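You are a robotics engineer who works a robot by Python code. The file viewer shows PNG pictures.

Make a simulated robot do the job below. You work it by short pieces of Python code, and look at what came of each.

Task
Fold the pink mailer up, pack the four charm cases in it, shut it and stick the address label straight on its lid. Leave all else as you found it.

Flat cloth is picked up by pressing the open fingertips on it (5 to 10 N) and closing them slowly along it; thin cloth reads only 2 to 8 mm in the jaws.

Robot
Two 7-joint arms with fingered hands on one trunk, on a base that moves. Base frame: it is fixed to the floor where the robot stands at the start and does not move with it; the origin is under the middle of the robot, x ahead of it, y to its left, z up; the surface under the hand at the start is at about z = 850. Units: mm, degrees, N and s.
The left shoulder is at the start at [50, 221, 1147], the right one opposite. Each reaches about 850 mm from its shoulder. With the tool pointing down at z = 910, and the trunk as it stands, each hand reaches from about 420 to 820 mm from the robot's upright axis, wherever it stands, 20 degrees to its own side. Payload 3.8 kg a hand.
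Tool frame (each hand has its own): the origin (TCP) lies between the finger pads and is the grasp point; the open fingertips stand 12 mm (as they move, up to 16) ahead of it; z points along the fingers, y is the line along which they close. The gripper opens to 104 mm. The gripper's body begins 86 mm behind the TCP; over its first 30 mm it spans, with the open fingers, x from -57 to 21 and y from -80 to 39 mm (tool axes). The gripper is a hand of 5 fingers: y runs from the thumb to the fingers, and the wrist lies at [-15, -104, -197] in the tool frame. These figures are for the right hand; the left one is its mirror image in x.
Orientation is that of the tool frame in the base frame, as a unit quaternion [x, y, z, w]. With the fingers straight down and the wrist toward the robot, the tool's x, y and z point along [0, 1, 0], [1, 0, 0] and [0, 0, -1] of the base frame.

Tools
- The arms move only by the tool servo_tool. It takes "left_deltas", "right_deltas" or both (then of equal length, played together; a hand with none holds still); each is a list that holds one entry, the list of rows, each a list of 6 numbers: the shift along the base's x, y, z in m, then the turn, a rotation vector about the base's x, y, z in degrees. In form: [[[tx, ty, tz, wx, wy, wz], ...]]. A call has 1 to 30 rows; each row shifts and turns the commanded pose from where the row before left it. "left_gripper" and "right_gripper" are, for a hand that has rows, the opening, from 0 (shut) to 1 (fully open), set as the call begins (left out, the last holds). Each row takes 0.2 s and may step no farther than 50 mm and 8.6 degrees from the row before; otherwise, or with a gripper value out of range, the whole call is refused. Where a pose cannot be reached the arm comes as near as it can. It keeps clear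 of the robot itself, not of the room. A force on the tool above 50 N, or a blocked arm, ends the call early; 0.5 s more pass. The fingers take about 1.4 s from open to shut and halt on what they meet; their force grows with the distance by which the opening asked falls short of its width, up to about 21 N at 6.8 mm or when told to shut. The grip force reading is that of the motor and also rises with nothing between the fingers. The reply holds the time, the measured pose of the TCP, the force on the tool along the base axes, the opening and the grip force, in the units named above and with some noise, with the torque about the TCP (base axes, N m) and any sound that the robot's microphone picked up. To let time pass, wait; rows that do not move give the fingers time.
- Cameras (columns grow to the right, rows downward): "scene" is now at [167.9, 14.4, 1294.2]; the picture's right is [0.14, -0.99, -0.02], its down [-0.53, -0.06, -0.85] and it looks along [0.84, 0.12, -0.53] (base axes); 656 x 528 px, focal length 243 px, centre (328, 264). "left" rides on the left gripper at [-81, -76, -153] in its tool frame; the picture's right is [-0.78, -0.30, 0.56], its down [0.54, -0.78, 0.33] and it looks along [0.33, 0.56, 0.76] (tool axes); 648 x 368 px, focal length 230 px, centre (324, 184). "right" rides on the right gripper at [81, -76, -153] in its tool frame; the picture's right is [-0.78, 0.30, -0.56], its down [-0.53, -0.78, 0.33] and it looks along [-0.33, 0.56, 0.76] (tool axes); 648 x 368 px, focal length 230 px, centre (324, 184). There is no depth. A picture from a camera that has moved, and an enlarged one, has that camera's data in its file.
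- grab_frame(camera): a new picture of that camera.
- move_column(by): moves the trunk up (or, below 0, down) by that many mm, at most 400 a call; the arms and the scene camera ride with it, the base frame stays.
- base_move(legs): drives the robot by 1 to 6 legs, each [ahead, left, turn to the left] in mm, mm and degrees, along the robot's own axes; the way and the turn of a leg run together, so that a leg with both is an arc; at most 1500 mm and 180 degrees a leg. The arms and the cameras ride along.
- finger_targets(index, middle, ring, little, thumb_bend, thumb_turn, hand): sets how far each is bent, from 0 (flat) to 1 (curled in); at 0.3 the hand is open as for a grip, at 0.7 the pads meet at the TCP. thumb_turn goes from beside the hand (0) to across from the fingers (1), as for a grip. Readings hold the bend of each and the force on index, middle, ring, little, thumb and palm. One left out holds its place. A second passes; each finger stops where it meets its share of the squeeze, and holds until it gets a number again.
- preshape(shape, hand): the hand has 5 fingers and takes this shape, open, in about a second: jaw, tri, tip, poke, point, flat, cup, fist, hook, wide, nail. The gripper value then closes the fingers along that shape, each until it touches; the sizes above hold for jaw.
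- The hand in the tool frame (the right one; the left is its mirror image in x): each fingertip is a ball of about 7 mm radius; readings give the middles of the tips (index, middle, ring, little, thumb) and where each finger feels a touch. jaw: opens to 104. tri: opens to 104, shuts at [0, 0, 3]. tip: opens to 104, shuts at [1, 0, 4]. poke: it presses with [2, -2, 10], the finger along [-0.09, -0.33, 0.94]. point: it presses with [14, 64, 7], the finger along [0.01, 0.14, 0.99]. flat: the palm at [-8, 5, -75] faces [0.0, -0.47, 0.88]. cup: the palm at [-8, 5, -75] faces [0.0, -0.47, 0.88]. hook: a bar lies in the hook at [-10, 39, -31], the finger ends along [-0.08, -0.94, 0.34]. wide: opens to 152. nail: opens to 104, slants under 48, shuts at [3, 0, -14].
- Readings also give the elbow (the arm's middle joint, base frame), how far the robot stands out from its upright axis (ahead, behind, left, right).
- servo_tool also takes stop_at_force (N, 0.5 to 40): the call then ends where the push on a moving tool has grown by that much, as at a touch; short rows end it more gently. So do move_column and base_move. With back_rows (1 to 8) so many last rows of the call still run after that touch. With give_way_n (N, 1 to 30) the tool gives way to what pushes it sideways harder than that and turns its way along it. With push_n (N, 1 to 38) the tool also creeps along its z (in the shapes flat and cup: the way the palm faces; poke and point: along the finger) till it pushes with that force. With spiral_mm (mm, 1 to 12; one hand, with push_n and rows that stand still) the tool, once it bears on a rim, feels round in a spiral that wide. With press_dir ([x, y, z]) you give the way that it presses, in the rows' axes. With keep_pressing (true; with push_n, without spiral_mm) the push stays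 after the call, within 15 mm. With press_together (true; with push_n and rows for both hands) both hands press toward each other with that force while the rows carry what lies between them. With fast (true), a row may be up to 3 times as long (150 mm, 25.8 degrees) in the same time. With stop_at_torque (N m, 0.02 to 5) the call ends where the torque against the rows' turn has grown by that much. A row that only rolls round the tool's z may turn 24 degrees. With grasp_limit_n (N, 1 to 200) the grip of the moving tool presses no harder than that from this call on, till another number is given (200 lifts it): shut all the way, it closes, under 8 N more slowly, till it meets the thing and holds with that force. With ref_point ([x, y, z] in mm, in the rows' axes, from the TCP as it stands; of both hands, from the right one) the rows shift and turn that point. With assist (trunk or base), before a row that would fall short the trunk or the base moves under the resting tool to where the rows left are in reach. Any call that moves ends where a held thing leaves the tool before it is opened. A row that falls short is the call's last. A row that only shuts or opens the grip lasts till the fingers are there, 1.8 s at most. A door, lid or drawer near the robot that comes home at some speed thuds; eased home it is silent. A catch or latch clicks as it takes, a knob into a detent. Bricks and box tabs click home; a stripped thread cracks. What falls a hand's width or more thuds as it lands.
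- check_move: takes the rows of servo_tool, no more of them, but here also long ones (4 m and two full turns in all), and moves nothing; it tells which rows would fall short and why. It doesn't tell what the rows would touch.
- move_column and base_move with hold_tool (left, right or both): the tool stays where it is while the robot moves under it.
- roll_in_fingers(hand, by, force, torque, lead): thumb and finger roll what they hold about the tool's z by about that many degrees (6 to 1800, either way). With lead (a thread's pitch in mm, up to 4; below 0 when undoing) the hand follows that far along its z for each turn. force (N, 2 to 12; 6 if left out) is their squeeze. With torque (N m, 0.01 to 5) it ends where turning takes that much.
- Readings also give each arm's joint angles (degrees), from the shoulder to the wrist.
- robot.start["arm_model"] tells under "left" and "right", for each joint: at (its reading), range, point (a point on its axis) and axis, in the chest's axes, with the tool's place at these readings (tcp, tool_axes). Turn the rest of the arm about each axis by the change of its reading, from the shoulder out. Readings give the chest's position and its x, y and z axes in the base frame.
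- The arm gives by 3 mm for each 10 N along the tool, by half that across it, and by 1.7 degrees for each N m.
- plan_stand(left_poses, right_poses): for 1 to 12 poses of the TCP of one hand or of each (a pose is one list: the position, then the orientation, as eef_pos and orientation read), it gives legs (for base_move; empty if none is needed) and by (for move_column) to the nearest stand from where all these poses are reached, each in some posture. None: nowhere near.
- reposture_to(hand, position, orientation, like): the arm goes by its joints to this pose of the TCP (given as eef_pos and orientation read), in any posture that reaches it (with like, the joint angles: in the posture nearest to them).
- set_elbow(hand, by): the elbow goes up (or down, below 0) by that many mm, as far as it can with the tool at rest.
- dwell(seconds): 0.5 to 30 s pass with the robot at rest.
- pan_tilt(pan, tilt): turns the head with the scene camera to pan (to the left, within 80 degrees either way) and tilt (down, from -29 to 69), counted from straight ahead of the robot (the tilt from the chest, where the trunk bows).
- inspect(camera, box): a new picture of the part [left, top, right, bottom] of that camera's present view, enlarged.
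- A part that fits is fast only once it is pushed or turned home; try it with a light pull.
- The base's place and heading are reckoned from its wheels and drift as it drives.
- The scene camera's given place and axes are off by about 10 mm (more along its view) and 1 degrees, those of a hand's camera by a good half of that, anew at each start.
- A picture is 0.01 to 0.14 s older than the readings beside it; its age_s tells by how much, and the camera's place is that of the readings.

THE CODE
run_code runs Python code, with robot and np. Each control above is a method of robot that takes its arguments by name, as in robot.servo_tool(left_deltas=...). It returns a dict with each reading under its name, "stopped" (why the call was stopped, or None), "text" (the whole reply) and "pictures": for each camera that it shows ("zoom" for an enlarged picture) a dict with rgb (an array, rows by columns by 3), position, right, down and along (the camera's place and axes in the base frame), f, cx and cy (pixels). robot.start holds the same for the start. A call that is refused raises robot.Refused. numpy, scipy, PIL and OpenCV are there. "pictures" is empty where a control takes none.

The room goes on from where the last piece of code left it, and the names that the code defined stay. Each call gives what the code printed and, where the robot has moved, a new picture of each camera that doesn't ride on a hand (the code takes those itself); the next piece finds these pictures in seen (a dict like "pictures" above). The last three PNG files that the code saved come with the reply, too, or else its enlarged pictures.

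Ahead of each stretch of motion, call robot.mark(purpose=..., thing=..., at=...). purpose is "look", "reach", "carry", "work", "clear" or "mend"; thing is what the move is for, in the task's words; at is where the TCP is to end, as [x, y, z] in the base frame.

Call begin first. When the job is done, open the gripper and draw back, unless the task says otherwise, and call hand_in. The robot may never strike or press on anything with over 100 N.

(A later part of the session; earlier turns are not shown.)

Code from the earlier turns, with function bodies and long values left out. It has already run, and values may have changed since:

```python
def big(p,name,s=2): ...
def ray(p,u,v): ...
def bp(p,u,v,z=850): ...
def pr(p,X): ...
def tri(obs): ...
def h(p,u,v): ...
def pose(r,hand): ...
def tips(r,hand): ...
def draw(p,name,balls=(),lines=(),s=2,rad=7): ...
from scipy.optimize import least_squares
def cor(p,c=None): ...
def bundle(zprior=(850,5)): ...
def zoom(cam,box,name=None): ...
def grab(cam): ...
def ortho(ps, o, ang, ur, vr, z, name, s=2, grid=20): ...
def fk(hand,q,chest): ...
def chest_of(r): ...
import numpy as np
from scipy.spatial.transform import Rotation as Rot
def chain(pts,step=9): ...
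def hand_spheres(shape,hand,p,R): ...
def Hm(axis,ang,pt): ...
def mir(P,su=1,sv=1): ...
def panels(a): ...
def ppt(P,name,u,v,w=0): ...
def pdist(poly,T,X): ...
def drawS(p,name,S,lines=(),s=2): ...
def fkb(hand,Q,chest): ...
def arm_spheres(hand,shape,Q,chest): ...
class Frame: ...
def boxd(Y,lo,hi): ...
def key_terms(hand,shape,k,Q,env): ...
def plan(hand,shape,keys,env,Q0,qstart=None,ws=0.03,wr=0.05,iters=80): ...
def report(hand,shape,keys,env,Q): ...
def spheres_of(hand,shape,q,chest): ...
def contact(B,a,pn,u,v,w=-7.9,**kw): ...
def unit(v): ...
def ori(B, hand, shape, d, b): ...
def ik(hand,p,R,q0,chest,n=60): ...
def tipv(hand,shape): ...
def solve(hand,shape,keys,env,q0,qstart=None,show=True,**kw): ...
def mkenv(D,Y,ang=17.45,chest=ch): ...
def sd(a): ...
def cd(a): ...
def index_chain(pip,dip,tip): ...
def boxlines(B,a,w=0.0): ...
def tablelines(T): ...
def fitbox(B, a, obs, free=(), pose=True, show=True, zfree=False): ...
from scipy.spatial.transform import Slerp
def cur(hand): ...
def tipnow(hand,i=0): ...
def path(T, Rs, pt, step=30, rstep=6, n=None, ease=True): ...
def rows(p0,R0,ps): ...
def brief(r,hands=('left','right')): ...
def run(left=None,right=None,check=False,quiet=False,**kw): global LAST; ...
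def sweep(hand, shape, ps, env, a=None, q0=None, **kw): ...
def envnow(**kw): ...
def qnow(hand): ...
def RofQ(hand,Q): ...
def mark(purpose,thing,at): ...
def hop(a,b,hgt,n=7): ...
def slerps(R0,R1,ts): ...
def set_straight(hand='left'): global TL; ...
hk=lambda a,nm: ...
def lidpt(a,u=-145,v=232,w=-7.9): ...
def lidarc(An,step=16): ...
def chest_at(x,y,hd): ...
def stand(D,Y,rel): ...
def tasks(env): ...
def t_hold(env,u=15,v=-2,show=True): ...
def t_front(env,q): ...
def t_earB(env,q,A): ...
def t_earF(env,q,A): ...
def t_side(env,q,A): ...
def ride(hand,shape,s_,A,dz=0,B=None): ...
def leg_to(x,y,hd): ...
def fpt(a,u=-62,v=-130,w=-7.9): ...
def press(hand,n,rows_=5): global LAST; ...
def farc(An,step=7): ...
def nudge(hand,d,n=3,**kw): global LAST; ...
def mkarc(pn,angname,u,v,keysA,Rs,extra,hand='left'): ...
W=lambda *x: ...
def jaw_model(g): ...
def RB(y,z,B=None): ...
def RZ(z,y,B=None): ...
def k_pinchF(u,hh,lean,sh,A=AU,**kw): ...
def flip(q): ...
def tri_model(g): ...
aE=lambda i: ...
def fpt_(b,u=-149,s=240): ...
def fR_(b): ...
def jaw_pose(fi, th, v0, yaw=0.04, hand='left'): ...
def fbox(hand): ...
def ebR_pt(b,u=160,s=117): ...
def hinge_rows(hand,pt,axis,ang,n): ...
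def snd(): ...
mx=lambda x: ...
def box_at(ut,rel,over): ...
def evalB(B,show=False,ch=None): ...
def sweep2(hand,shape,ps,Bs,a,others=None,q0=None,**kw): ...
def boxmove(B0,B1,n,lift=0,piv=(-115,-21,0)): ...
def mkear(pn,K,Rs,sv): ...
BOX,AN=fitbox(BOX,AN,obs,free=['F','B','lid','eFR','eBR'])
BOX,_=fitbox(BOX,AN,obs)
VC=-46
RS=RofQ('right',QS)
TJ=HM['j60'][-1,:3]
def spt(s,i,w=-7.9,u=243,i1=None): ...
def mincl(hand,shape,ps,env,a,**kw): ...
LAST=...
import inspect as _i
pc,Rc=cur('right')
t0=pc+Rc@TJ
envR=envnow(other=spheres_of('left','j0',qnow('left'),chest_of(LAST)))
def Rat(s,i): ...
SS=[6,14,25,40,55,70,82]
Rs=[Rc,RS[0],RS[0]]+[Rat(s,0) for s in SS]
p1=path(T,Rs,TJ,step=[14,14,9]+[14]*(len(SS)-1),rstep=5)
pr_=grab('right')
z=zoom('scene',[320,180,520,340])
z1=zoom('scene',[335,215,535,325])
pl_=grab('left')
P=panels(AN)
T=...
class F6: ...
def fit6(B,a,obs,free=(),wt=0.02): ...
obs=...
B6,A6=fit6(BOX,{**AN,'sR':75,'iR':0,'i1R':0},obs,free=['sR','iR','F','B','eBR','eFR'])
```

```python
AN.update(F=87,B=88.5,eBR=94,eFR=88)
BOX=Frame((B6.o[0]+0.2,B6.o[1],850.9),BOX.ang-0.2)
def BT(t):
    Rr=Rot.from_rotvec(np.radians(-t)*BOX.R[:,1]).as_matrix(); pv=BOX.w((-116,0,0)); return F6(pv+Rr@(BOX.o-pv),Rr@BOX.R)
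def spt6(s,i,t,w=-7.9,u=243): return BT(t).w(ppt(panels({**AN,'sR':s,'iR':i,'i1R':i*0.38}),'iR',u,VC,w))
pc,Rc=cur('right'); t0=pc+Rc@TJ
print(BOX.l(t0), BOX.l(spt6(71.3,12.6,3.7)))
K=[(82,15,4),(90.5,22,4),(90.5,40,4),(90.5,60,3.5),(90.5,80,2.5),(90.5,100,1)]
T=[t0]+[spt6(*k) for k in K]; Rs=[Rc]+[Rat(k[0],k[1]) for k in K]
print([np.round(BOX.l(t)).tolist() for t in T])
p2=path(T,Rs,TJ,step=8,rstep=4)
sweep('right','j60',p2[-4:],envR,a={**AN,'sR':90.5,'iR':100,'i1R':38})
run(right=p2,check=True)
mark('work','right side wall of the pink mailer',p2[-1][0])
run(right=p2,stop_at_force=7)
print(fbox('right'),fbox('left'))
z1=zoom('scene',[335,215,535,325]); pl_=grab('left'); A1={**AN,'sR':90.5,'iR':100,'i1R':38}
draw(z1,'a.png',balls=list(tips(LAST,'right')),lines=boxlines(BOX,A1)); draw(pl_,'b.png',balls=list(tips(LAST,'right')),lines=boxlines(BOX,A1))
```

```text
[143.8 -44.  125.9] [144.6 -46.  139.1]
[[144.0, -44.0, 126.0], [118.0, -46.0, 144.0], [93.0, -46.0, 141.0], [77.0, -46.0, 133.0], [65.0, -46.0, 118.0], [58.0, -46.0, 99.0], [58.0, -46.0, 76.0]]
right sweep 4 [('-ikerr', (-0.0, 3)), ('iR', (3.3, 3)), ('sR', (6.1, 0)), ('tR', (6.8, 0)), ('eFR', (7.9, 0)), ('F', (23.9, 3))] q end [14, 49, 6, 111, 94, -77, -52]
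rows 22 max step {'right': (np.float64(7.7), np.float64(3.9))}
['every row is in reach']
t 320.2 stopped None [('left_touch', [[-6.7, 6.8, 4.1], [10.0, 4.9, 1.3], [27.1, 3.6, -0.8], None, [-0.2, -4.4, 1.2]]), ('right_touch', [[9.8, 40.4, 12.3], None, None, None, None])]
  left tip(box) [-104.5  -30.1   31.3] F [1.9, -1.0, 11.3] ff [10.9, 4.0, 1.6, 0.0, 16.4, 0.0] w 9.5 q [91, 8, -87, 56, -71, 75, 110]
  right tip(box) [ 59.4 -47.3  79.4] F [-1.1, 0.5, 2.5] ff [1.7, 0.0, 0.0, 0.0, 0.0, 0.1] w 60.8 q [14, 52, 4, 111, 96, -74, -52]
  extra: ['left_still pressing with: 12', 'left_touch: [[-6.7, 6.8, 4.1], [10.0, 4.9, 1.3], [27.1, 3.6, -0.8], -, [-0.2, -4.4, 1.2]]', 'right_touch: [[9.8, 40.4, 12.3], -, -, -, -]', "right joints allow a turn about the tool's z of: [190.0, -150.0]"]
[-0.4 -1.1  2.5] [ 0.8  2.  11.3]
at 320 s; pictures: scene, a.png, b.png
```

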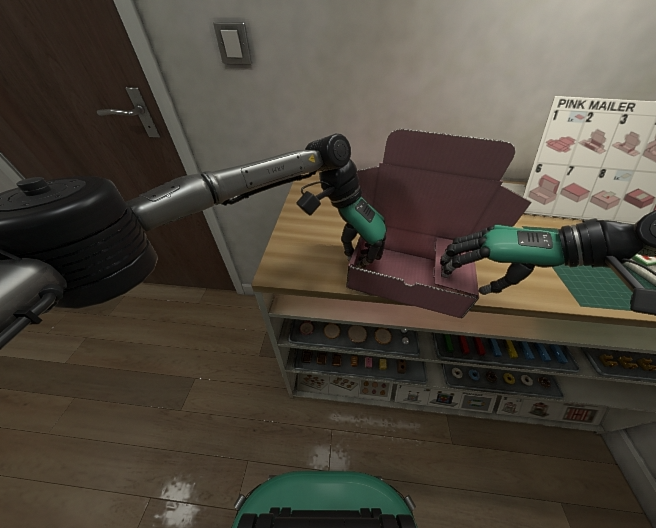

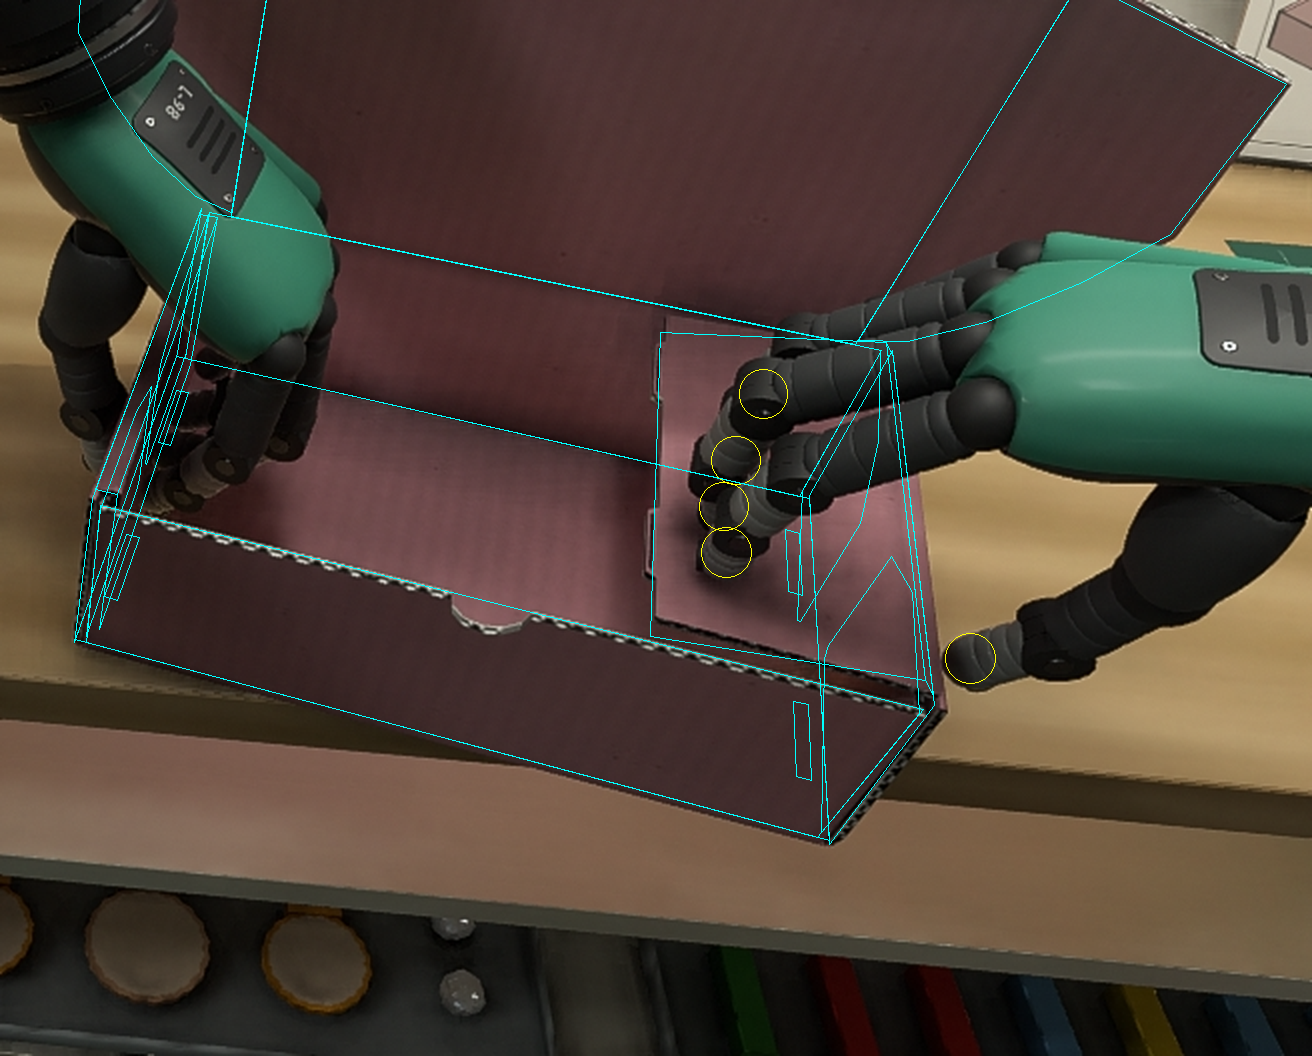

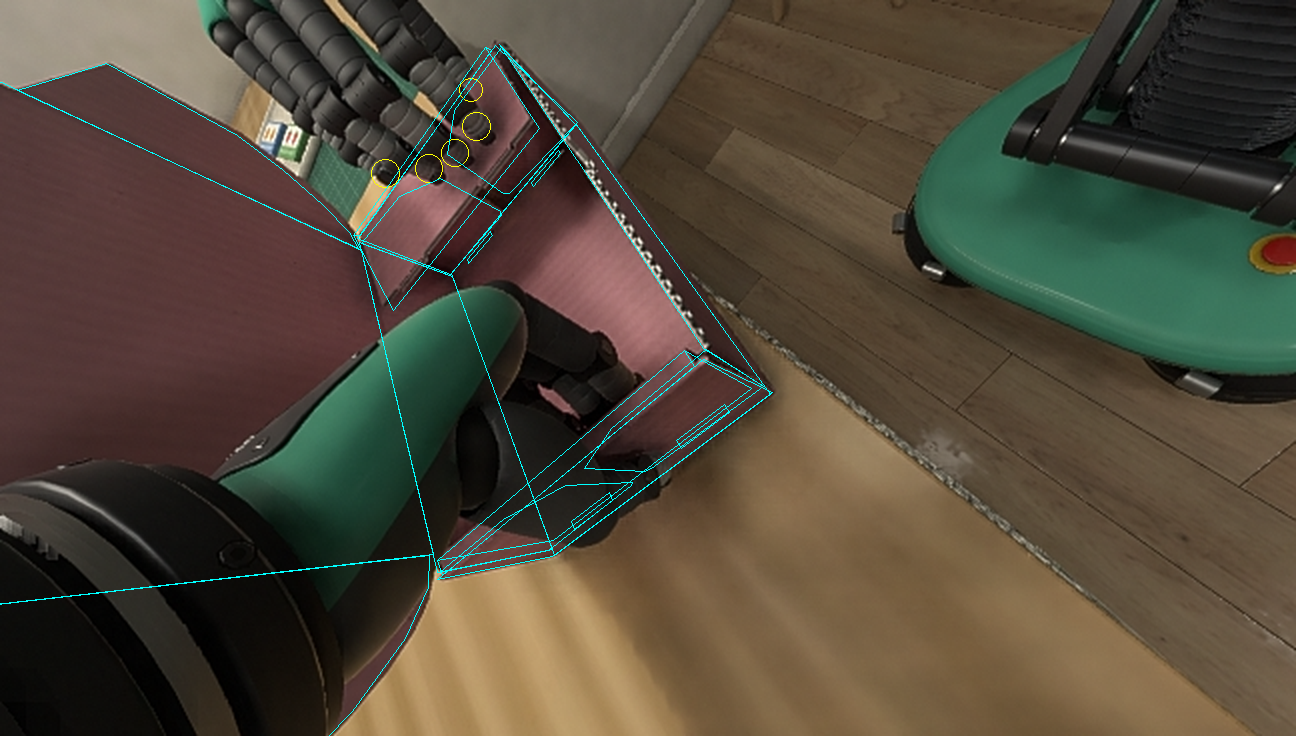

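```python
print(np.round(BOX.l(tips(LAST,'right')),1))
v0=-40
pc,Rc=cur('right')
pa,Ra,ga=jaw_pose((64,53),(128,48),v0,hand='right')
print(BOX.l(pa),ga, np.round(BOX.R.T@Ra,2), np.round(BOX.R.T@Rc,2))
p3=path([pc,pa],[Rc,Ra],np.zeros(3),step=5,rstep=3)
print(len(p3))
for k,(p,R) in enumerate(p3): print(np.round(BOX.l(p+R@[6,32,7])),np.round(BOX.l(p+R@[0,-33,6])),np.round(BOX.l(p+R@[-43,32,-15])))
sweep('right','j45',p3[-2:],envR,a={**AN,'sR':90.5,'iR':122,'i1R':50},touch=('iR',))
run(right=p3,check=True)
```

```text
[[ 59.4 -47.3  79.4]
 [ 58.3 -30.   80.4]
 [ 60.  -14.9  85.3]
 [ 63.    0.6  99. ]
 [132.  -44.4  58.3]]
[ 96.5 -40.3  57.5] 0.4730289940655398 [[-0.  -1.  -0.1]
 [-1.   0.   0. ]
 [-0.   0.1 -1. ]] [[-0.1 -1.  -0.3]
 [-1.   0.1  0.1]
 [-0.1  0.3 -0.9]]
6
[ 63. -47.  72.] [126. -44.  56.] [72. -0. 97.]
[ 63. -47.  68.] [127. -43.  55.] [71.  0. 93.]
[ 63. -46.  64.] [127. -42.  53.] [69.  1. 88.]
[ 64. -46.  59.] [128. -41.  51.] [68.  1. 83.]
[ 64. -46.  55.] [129. -40.  50.] [67.  2. 79.]
[ 64. -46.  53.] [129. -40.  49.] [66.  2. 77.]
right sweep 2 [('iR', (-0.9, 1)), ('-ikerr', (-0.0, 1)), ('sR', (2.9, 0)), ('eFR', (4.7, 0)), ('tR', (5.2, 1)), ('F', (20.3, 0))] q end [27, 53, -8, 108, 89, -83, -48]
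rows 6 max step {'right': (np.float64(3.3), np.float64(2.9))}
['every row is in reach']
at 320 s; pictures: scene
```

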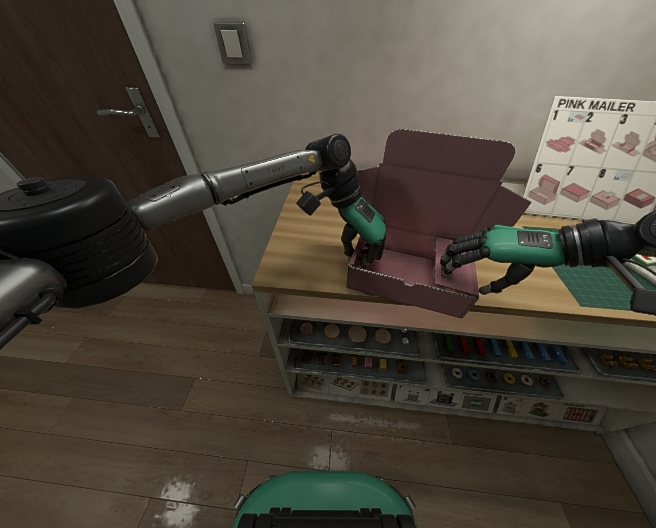

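```python
mark('work','right side wall of the pink mailer',p3[-1][0])
run(right=p3,right_gripper=float(ga),stop_at_force=7)
print(fbox('right'),fbox('left'), np.round(BOX.l(tips(LAST,'right')),1))
if not LAST['stopped'] and np.linalg.norm(fbox('right'))<5.5:
    pb,Rb,gb=jaw_pose((78,36),(124,42),v0,hand='right')
    pc,Rc=cur('right')
    p4=path([pc,pb],[Rc,Rb],np.zeros(3),step=4,rstep=3)
    mark('work','right side wall of the pink mailer',p4[-1][0])
    run(right=p4,right_gripper=float(gb),stop_at_force=7,grasp_limit_n=12)
    print(fbox('right'),fbox('left'), np.round(BOX.l(tips(LAST,'right')),1))
z1=zoom('scene',[335,215,535,325]); pl_=grab('left'); A1={**AN,'sR':90.5,'iR':145,'i1R':65}
draw(z1,'a.png',balls=list(tips(LAST,'right')),lines=boxlines(BOX,A1)); zl=zoom('left',[140,0,360,180]); draw(zl,'b.png')
```

```text
t 321.9 stopped None [('left_touch', [[-7.5, 6.2, 3.9], [9.9, 4.2, 2.1], [27.2, 3.7, 0.3], None, [0.0, -3.6, 0.8]]), ('right_touch', [[6.1, 25.3, 10.7], [-6.5, 27.0, 12.1], None, None, None])]
  left tip(box) [-104.6  -30.3   31.2] F [1.6, -0.4, 12.1] ff [11.2, 3.8, 1.5, 0.0, 16.5, 0.0] w 9.5 q [91, 8, -87, 56, -71, 75, 110]
  right tip(box) [ 68.5 -46.   56.8] F [-0.5, 0.3, 3.2] ff [0.3, 2.8, 0.1, 0.1, 0.1, 0.0] w 40.4 q [28, 54, -9, 108, 90, -82, -47]
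  extra: ['left_still pressing with: 12', 'left_touch: [[-7.5, 6.2, 3.9], [9.9, 4.2, 2.1], [27.2, 3.7, 0.3], -, [0.0, -3.6, 0.8]]', 'right_touch: [[6.1, 25.3, 10.7], [-6.5, 27.0, 12.1], -, -, -]', "right joints allow a turn about the tool's z of: [120.0, -140.0]"]
[-0.2 -0.5  3.2] [ 0.2  1.6 12.1] [[ 68.5 -46.   56.8]
 [ 67.2 -28.7  56.5]
 [ 72.9 -12.3  61.6]
 [ 71.3   2.9  74.3]
 [123.6 -39.   53.5]]
t 323.7 stopped None [('left_touch', [[-7.0, 6.7, 3.6], [9.8, 5.0, 2.5], [27.5, 2.9, 0.9], None, [-0.3, -3.8, 1.8]]), ('right_touch', [[5.8, 18.0, 7.1], [-7.5, 20.8, 11.3], None, None, [0.1, -15.7, 0.3]])]
  left tip(box) [-104.5  -30.3   31.1] F [3.1, -0.1, 12.3] ff [11.2, 3.7, 1.4, 0.1, 16.6, 0.0] w 9.5 q [91, 8, -87, 56, -71, 75, 110]
  right tip(box) [ 79.3 -46.9  39. ] F [-1.0, -1.3, 3.9] ff [2.5, 0.5, 0.1, 0.1, 3.4, 0.0] w 34.4 q [35, 54, -18, 108, 81, -88, -42]
  extra: ['left_still pressing with: 12', 'left_touch: [[-7.0, 6.7, 3.6], [9.8, 5.0, 2.5], [27.5, 2.9, 0.9], -, [-0.3, -3.8, 1.8]]', 'right_touch: [[5.8, 18.0, 7.1], [-7.5, 20.8, 11.3], -, -, [0.1, -15.7, 0.3]]', "right joints allow a turn about the tool's z of: [110.0, -150.0]"]
[ 1.4 -0.9  3.9] [-0.2  3.1 12.3] [[ 79.3 -46.9  39. ]
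 [ 78.2 -29.2  39.6]
 [ 81.7 -13.7  44.5]
 [ 77.6   0.4  56.4]
 [124.  -41.1  46.5]]
at 324 s; pictures: scene, a.png, b.png
```

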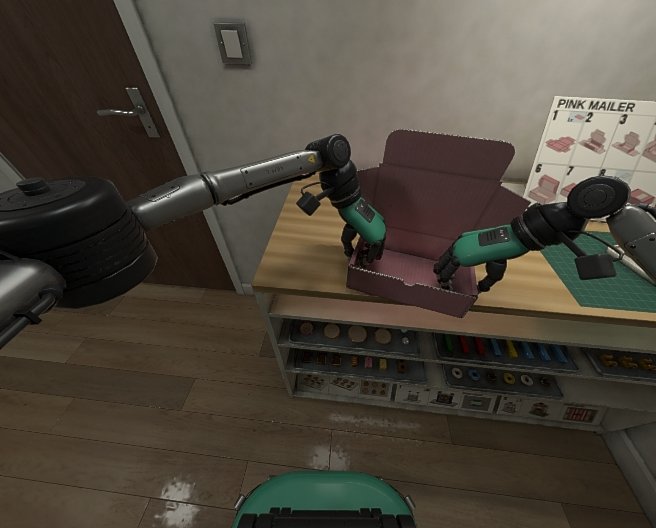

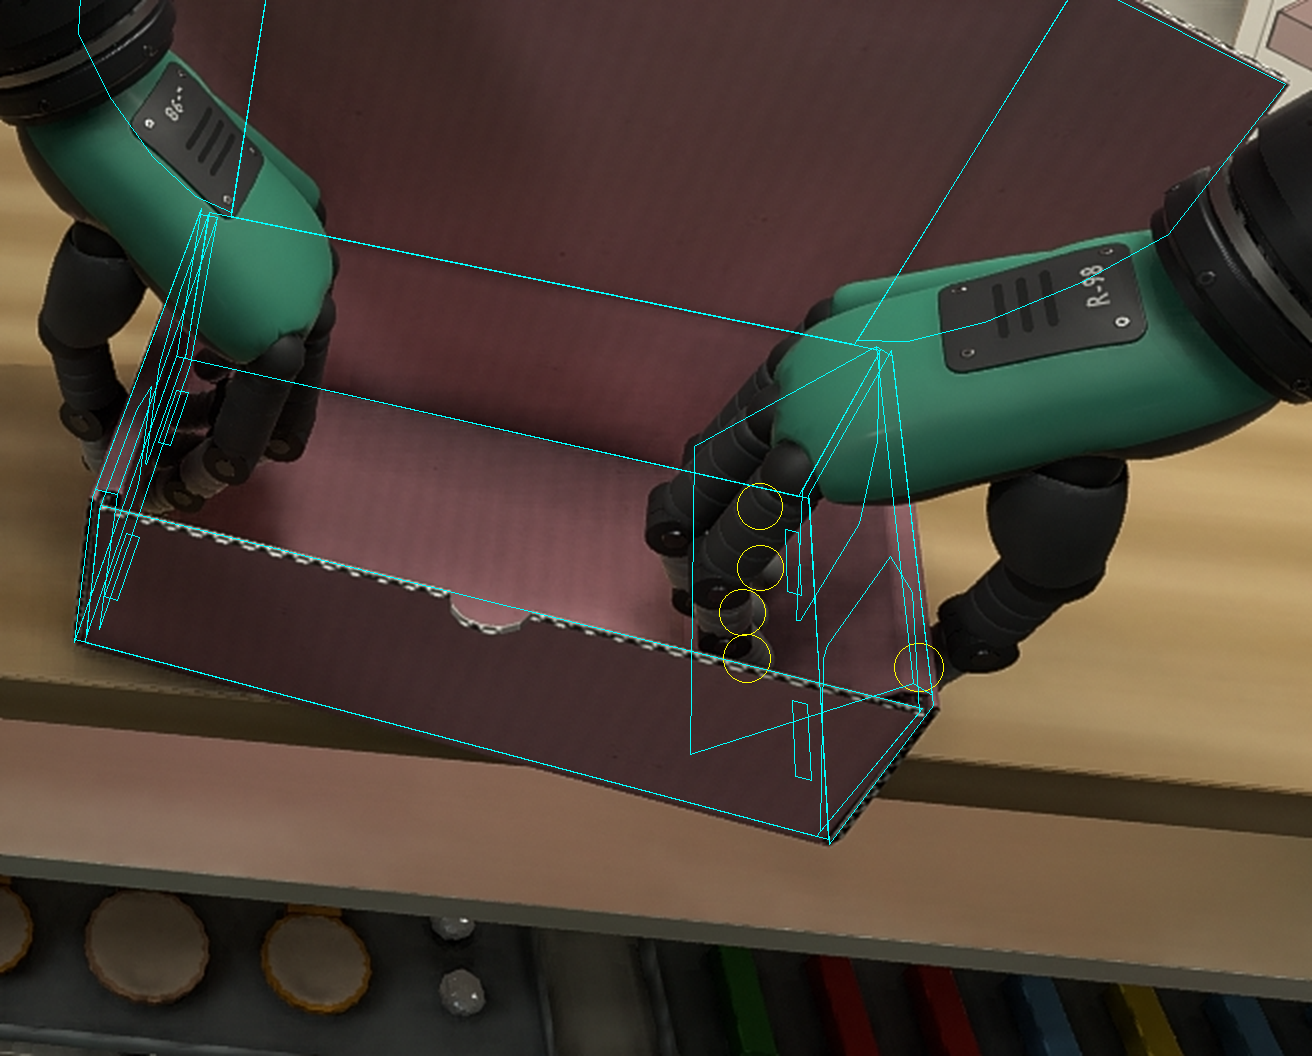

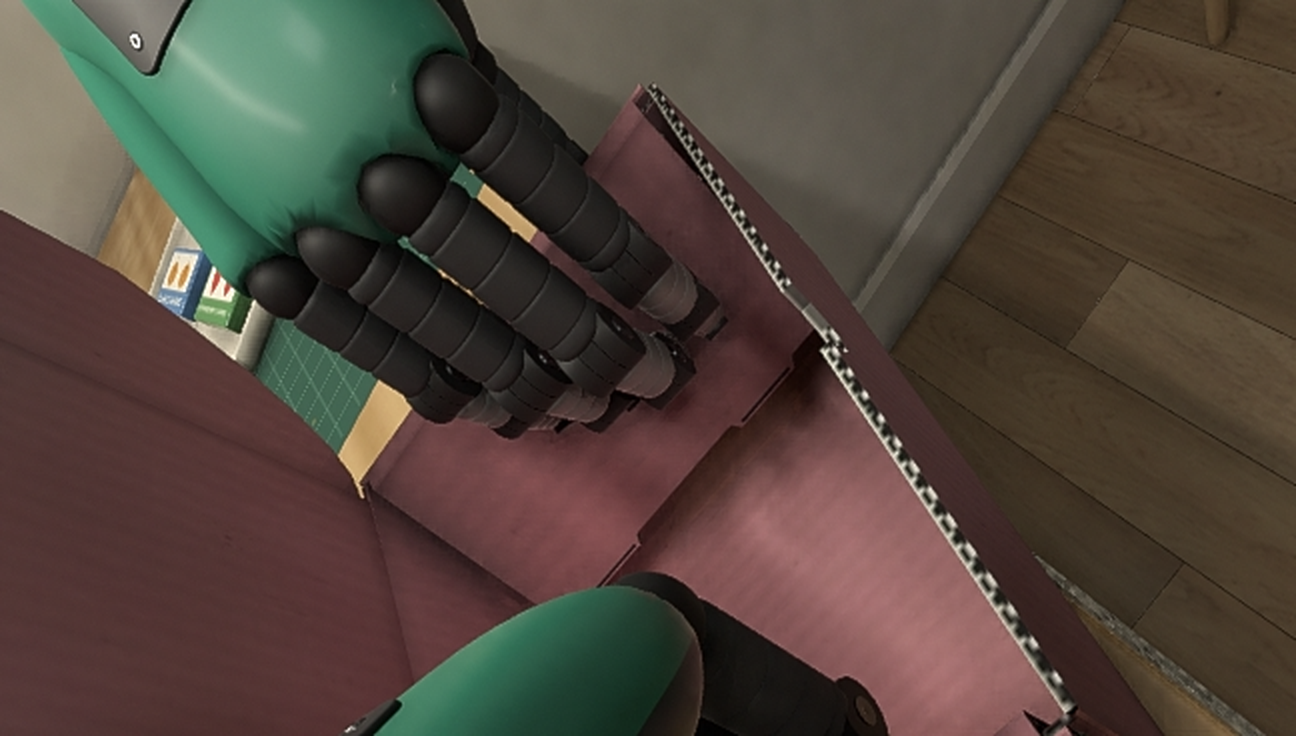

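```python
pc,Rc=cur('right'); print(BOX.l(pc))
mark('work','right side wall of the pink mailer',W(112.5,v0,38))
nudge('right',(8,0,-3),4,right_gripper=0.15)
print(fbox('right'),fbox('left'), np.round(BOX.l(tips(LAST,'right')),1),BOX.l(cur('right')[0]))
if not LAST['stopped'] and np.linalg.norm(fbox('right'))<8:
    d=np.array([112.0,0,39])-BOX.l(cur('right')[0]); d[1]=0
    LAST=robot.servo_tool(right_deltas=[[list(map(float,BOX.R@d/1000/4))+[0.,0.,0.]]*4+[[0.]*6]*2],right_gripper=0.0,grasp_limit_n=200); brief(LAST)
    print(fbox('right'),fbox('left'), np.round(BOX.l(tips(LAST,'right')),1),BOX.l(cur('right')[0]))
zl=zoom('left',[180,10,340,160]); draw(zl,'b.png'); pr_=grab('right'); draw(pr_,'c.png',lines=boxlines(BOX,{**AN,'sR':90.5,'iR':180,'i1R':86}))
```

```text
[100.9 -40.8  45.4]
t 325.1 stopped None [('left_touch', [[-6.5, 7.2, 4.0], [10.6, 4.5, 2.8], [27.5, 3.0, 0.1], None, [0.3, -4.7, 0.7]]), ('right_touch', [[5.9, 13.1, 5.8], [-10.9, 14.2, 6.9], [-27.1, 11.5, 2.8], None, [0.4, -8.8, 0.9]])]
  right tip(box) [ 89.6 -47.   36.6] F [1.0, 0.8, 5.4] ff [4.6, 2.0, 1.2, 0.0, 7.5, 0.1] w 24.4 q [34, 55, -17, 108, 82, -87, -43]
  extra: ['left_still pressing with: 12', 'left_touch: [[-6.5, 7.2, 4.0], [10.6, 4.5, 2.8], [27.5, 3.0, 0.1], -, [0.3, -4.7, 0.7]]', 'right_touch: [[5.9, 13.1, 5.8], [-10.9, 14.2, 6.9], [-27.1, 11.5, 2.8], -, [0.4, -8.8, 0.9]]', "right joints allow a turn about the tool's z of: [110.0, -150.0]"]
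[-0.9  0.9  5.4] [ 0.1  1.  12.5] [[ 89.6 -47.   36.6]
 [ 90.  -29.3  37.7]
 [ 90.9 -13.3  41.2]
 [ 88.9   1.5  53.5]
 [122.  -41.3  42. ]] [107.1 -41.1  42. ]
t 326.4 stopped None [('left_touch', [[-8.5, 6.8, 4.6], [10.0, 5.3, 2.2], [27.6, 3.1, 0.4], None, [0.3, -4.5, 1.1]]), ('right_touch', [[6.1, 13.3, 5.2], [-12.5, 15.3, 8.6], [-26.9, 12.2, 2.4], None, [-0.6, -8.2, 0.9]])]
  left tip(box) [-105.   -31.7   31.5] F [2.8, -2.0, 12.2] ff [12.3, 3.9, 1.9, 0.1, 16.6, 0.1] w 10.3 q [91, 8, -87, 56, -71, 75, 110]
  right tip(box) [ 94.  -46.6  35.7] F [-0.4, 6.4, 9.7] ff [11.6, 8.5, 2.6, 0.0, 15.6, 0.0] w 20.8 q [33, 56, -16, 108, 83, -86, -44]
  extra: ['left_mean force: [2.67, -2.01, 11.96]', 'left_still pressing with: 12', 'left_touch: [[-8.5, 6.8, 4.6], [10.0, 5.3, 2.2], [27.6, 3.1, 0.4], -, [0.3, -4.5, 1.1]]', 'right_mean force: [0.05, 6.23, 8.35]', 'right_touch: [[6.1, 13.3, 5.2], [-12.5, 15.3, 8.6], [-26.9, 12.2, 2.4], -, [-0.6, -8.2, 0.9]]', "right joints allow a turn about the tool's z of: [110.0, -150.0]"]
[-6.2 -0.6  8.3] [ 1.7  2.9 12. ] [[ 94.  -46.6  35.7]
 [ 93.2 -28.6  38.3]
 [ 94.7 -12.9  41.9]
 [ 93.6   1.9  54.3]
 [123.6 -40.6  41.7]] [110.5 -40.4  42.4]
at 326 s; pictures: scene, b.png, c.png
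```

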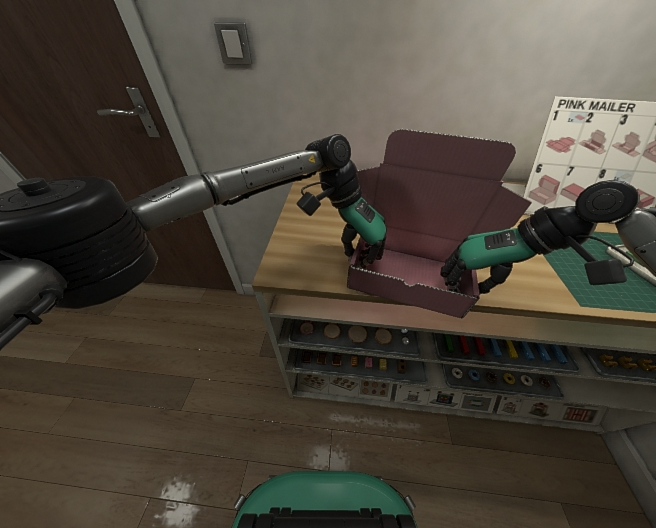

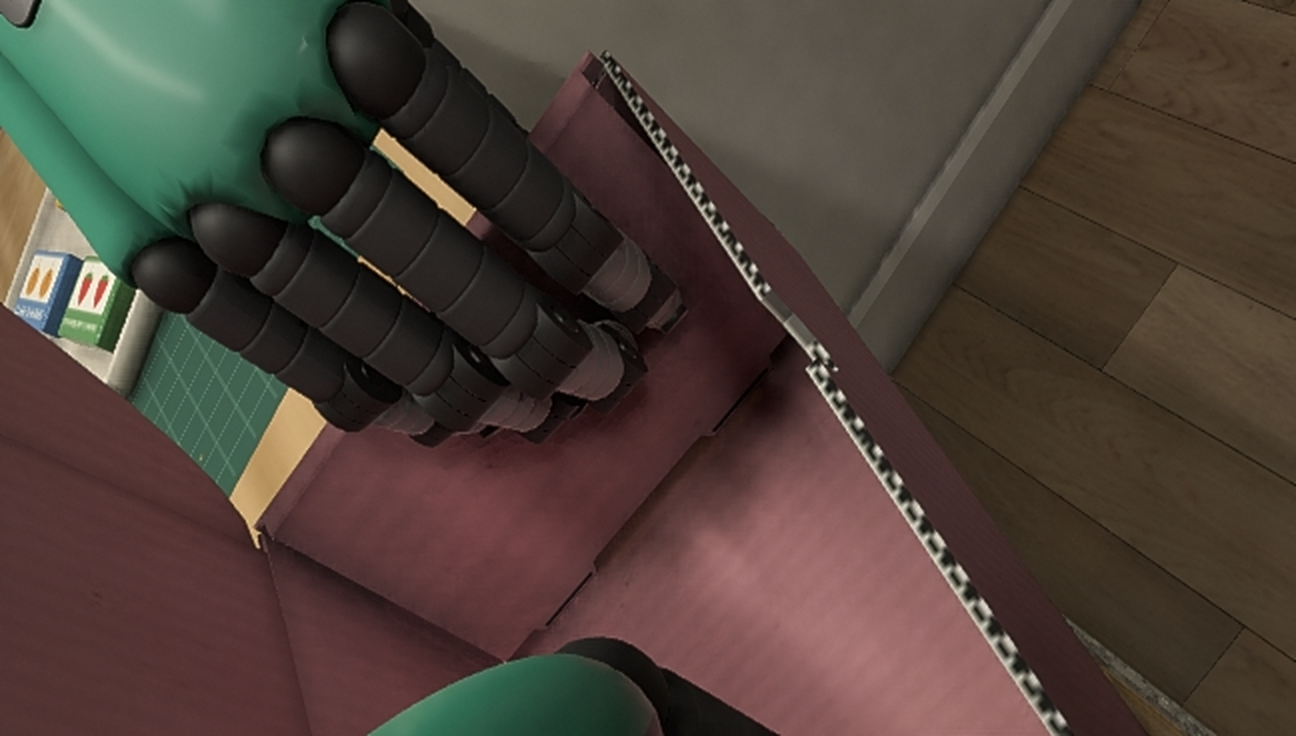

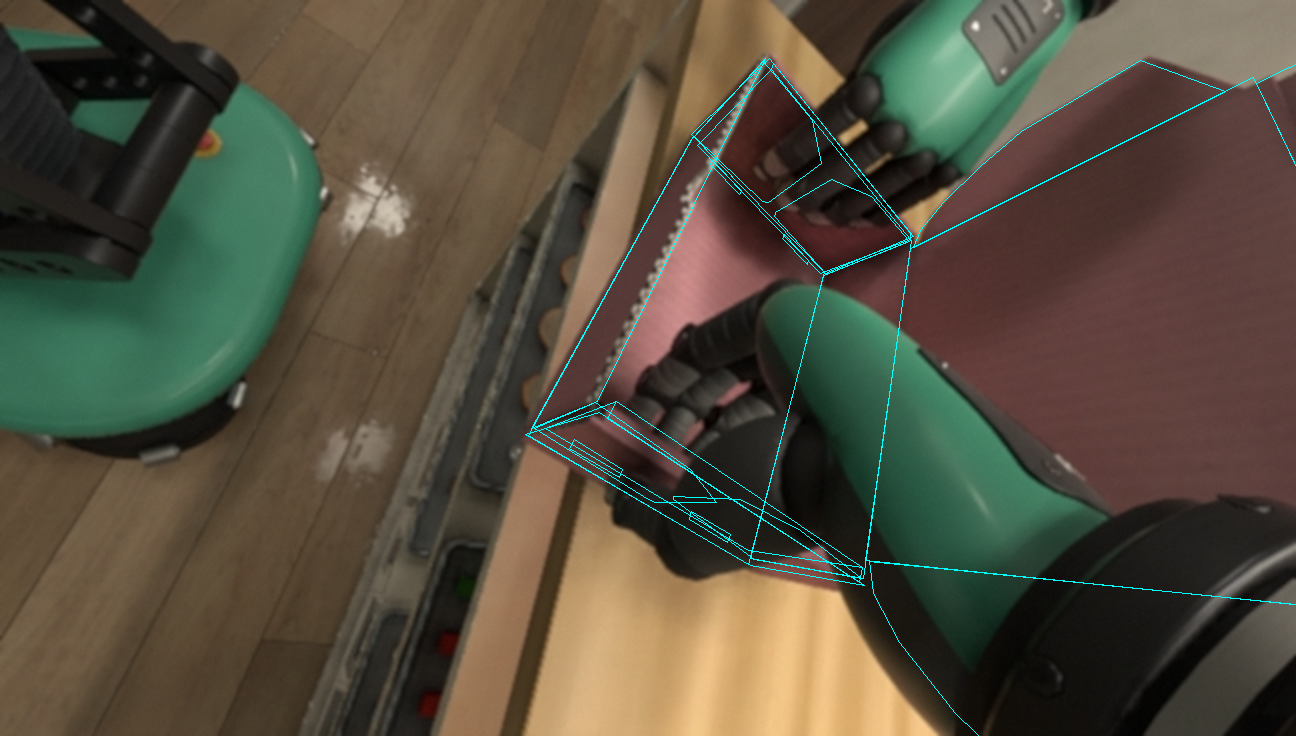

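```python
LAST=robot.servo_tool(right_deltas=[[list(map(float,BOX.R@np.array([2,0,1.5])/1000/3))+[0.,0.,0.]]*3+[[0.]*6]*4],right_gripper=0.0); brief(LAST)
print(fbox('right'),fbox('left'), np.round(BOX.l(tips(LAST,'right')),1),BOX.l(cur('right')[0]))
zl=zoom('left',[180,10,340,160]); draw(zl,'b.png')
```

```text
t 328.0 stopped None [('left_touch', [[-8.0, 6.6, 3.8], [9.7, 5.2, 2.0], [27.7, 2.0, -0.3], None, [-0.8, -3.6, 2.1]]), ('right_touch', [[5.9, 13.8, 4.7], [-12.3, 15.0, 9.2], [-27.6, 12.8, 2.1], None, [-1.3, -7.7, 1.6]])]
  left tip(box) [-104.7  -31.8   31.4] F [2.2, -2.9, 11.8] ff [12.3, 4.3, 2.1, 0.0, 16.3, 0.0] w 10.5 q [91, 8, -87, 56, -71, 74, 110]
  right tip(box) [ 94.8 -45.8  35. ] F [0.9, 9.1, 5.4] ff [12.2, 8.7, 3.4, 0.0, 14.5, 0.0] w 20.2 q [33, 56, -16, 108, 83, -86, -44]
  extra: ['left_mean force: [2.31, -2.88, 11.6]', 'left_still pressing with: 12', 'left_touch: [[-8.0, 6.6, 3.8], [9.7, 5.2, 2.0], [27.7, 2.0, -0.3], -, [-0.8, -3.6, 2.1]]', 'right_mean force: [0.18, 9.62, 6.1]', 'right_touch: [[5.9, 13.8, 4.7], [-12.3, 15.0, 9.2], [-27.6, 12.8, 2.1], -, [-1.3, -7.7, 1.6]]', "right joints allow a turn about the tool's z of: [110.0, -150.0]"]
[-9.6 -0.8  6.1] [ 2.6  2.6 11.6] [[ 94.8 -45.8  35. ]
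 [ 93.8 -29.2  37.7]
 [ 96.5 -12.8  41.4]
 [ 95.3   1.9  53.8]
 [124.4 -40.4  40.9]] [112.3 -40.3  41.8]
at 328 s; pictures: scene, b.png
```

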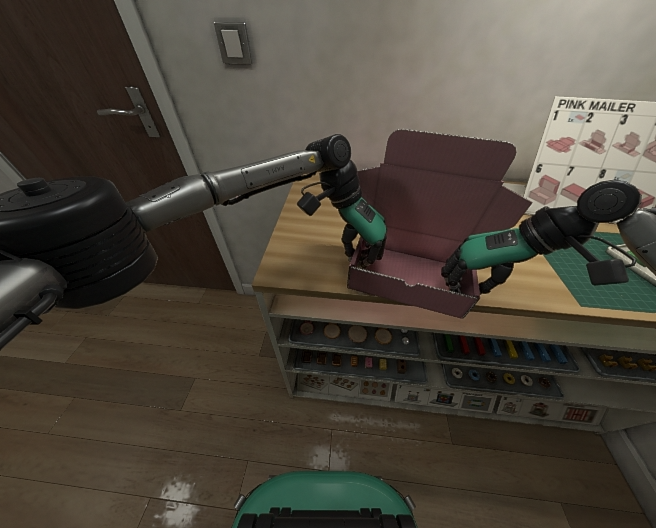

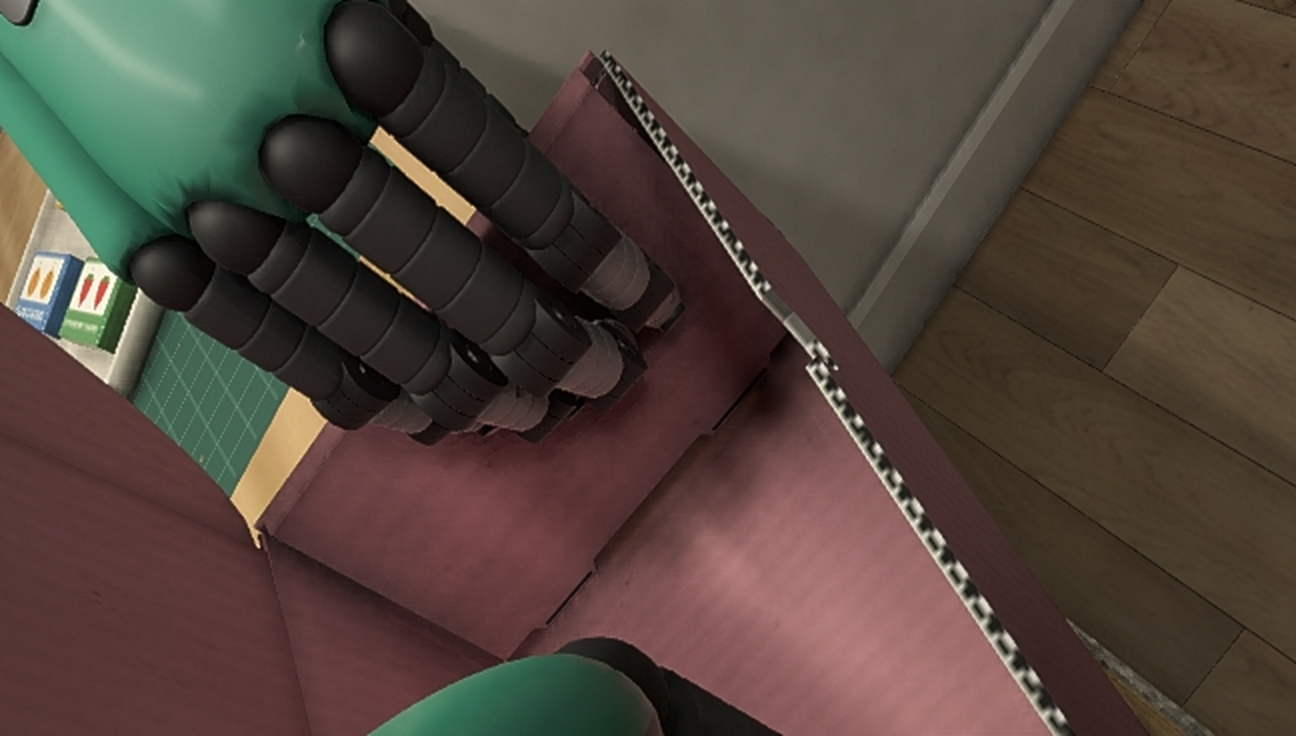

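```python
za=zoom('left',[225,75,305,135]); big(za,'a.png')
zb=zoom('left',[215,10,295,70]); big(zb,'b.png')
zc=zoom('scene',[440,255,500,325]); big(zc,'c.png')
```

```text
at 328 s; pictures: a.png, b.png, c.png
```

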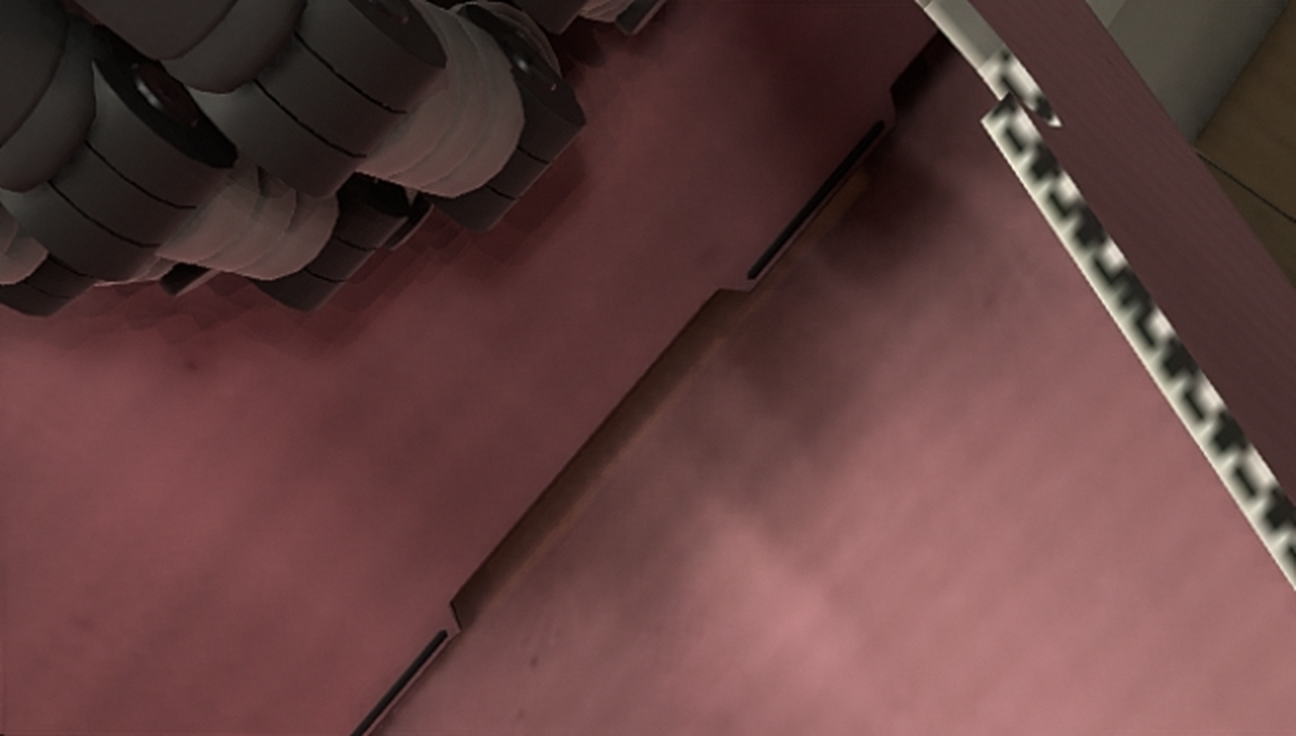

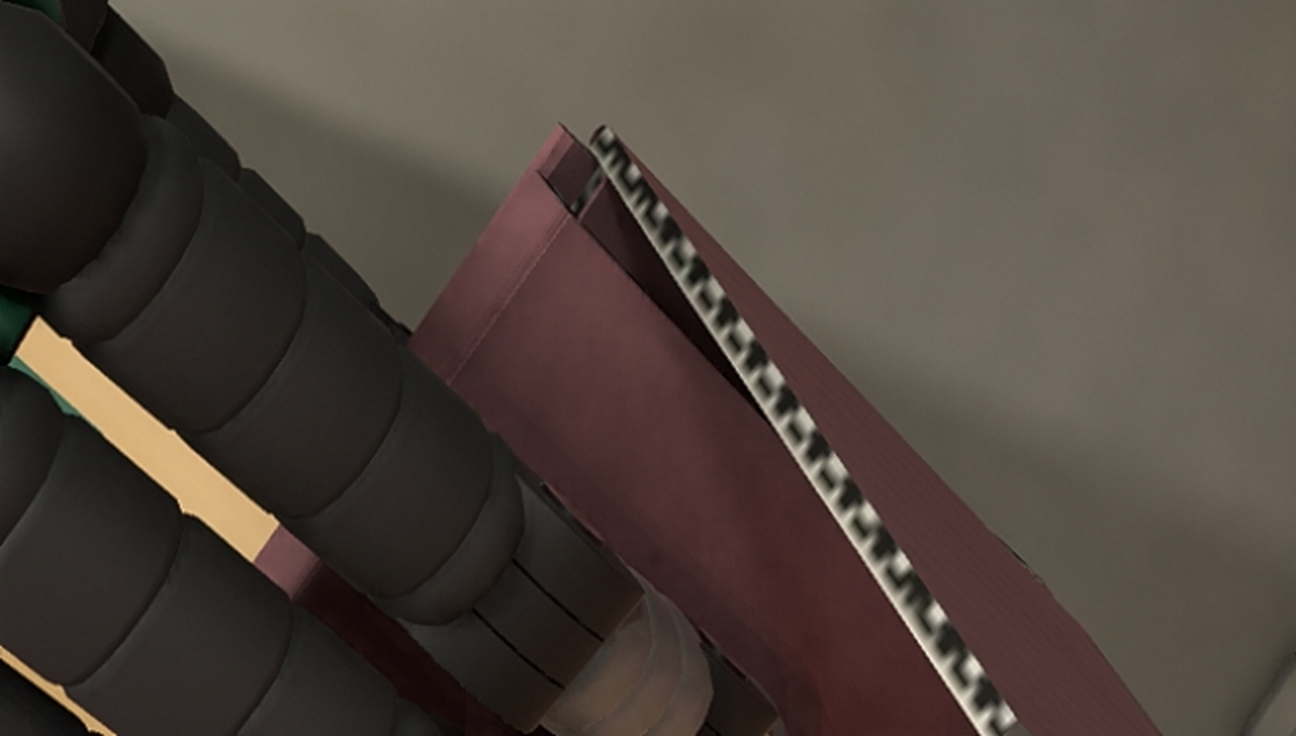

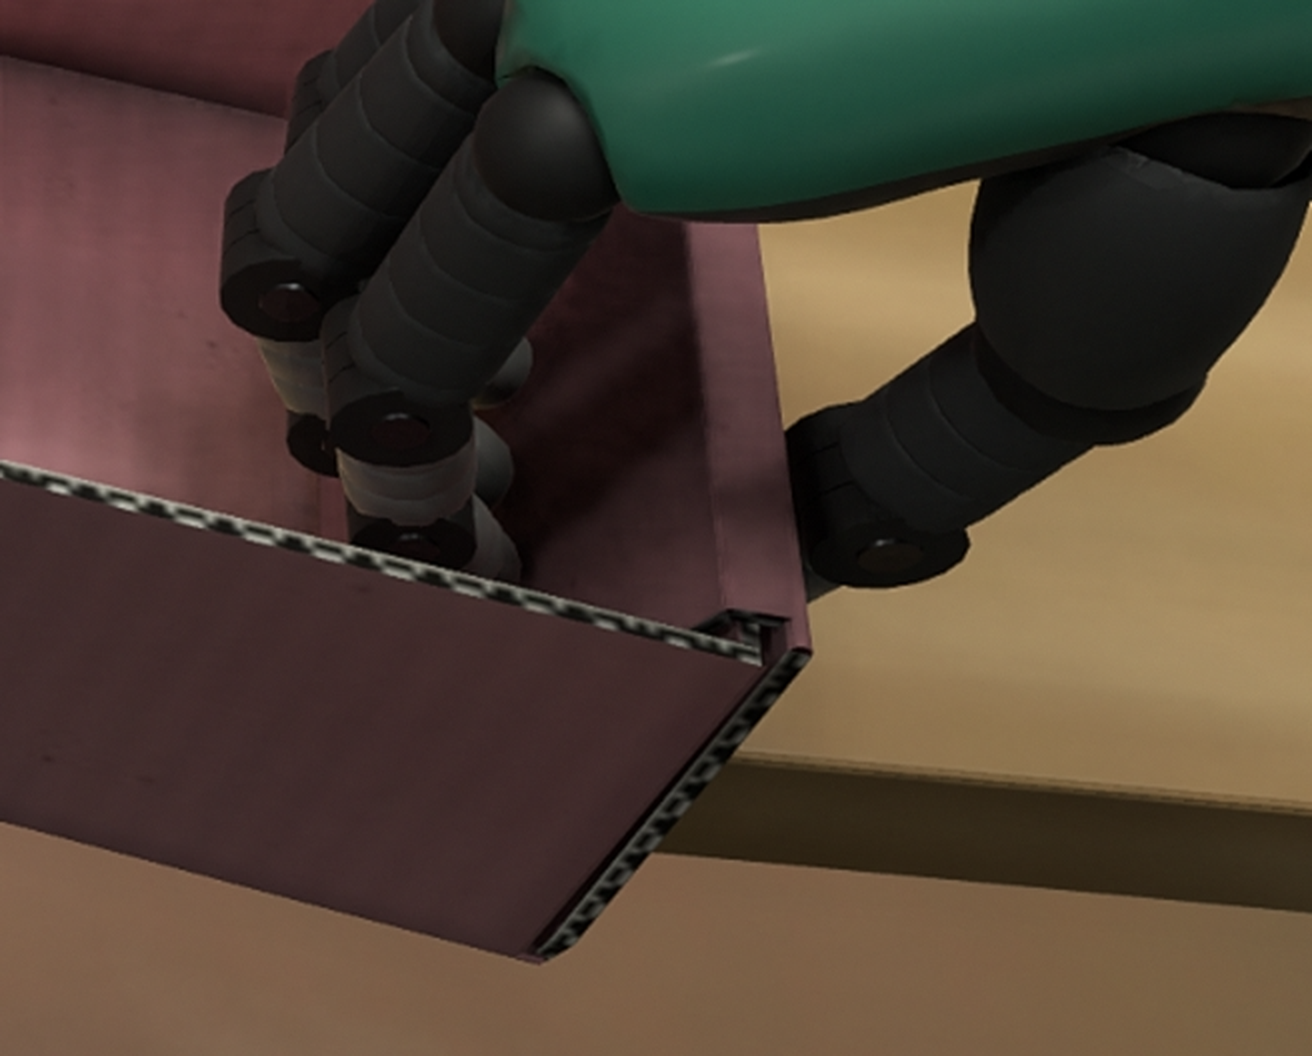

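```python
obs=[(zb,540,172,'tR',185,-72,-0.85),(zb,578,218,'tR',191.5,-72,-0.85),(zb,560,122,'sR',185,-75.5,-0.85),(zb,600,130,'F',112.5,-143,0),
(zc,808,652,'sR',185,-75.5,-0.85),(zc,725,610,'tR',191.5,-72,-0.85),(zc,790,620,'tR',185,-72,-0.85),(zc,760,655,'F',112.5,-143,0),(zc,540,960,'base',116,-75,0),
(zl,505,660,'iR',258.5,69,-0.85),(zl,272,535,'tR',191.5,72,-0.85),(za,720,290,'iR',258.5,-24,-0.85),(za,890,92,'iR',258.5,-54,-0.85),(za,451,601,'iR',258.5,24,-0.85)]
z1=zoom('scene',[335,215,535,325]); draw(z1,'a.png',lines=boxlines(BOX,{**AN,'sR':90.5,'iR':165,'i1R':86}))
B6,A6=fit6(BOX,{**AN,'sR':90.5,'iR':165,'i1R':86},obs,free=['sR','iR','i1R'],wt=0.3)
P=panels(A6); print(ppt(P,'iR',258.5,-24,0),ppt(P,'iR',261.5,-24,0))
for px in [(748,291),(893,120),(458,632),(720,290),(451,601)]:
    for w in (0.85,4): print(px,w,np.round(BOX.l(bp(za,px[0]/2,px[1]/2,850.9+w)),1))
draw(za,'b.png',lines=boxlines(B6,A6))
```

```text
shift [ 1.1 -0.3  0.7] rot(u,v,w) [ 0.2  0.1 -0.4] {'sR': 89.8, 'iR': 161.9, 'i1R': 111.6} res [0.7 0.4 1.1 0.8 0.7 1.  0.2 0.1 0.  0.3 0.2 0.8 0.3 0.6]
[ 89.2 -24.    3. ] [ 88.2 -24.    0.2]
(748, 291) 0.85 [ 89.3 -27.4   0.9]
(748, 291) 4 [ 85.  -28.7   4. ]
(893, 120) 0.85 [ 89.5 -52.3   0.9]
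(893, 120) 4 [ 85.2 -53.2   4. ]
(458, 632) 0.85 [88.9 26.6  0.9]
(458, 632) 4 [84.6 24.5  4. ]
(720, 290) 0.85 [ 93.1 -24.5   0.9]
(720, 290) 4 [ 88.8 -25.8   4. ]
(451, 601) 0.85 [93.7 25.7  0.9]
(451, 601) 4 [89.3 23.6  4. ]
at 328 s; pictures: a.png, b.png
```

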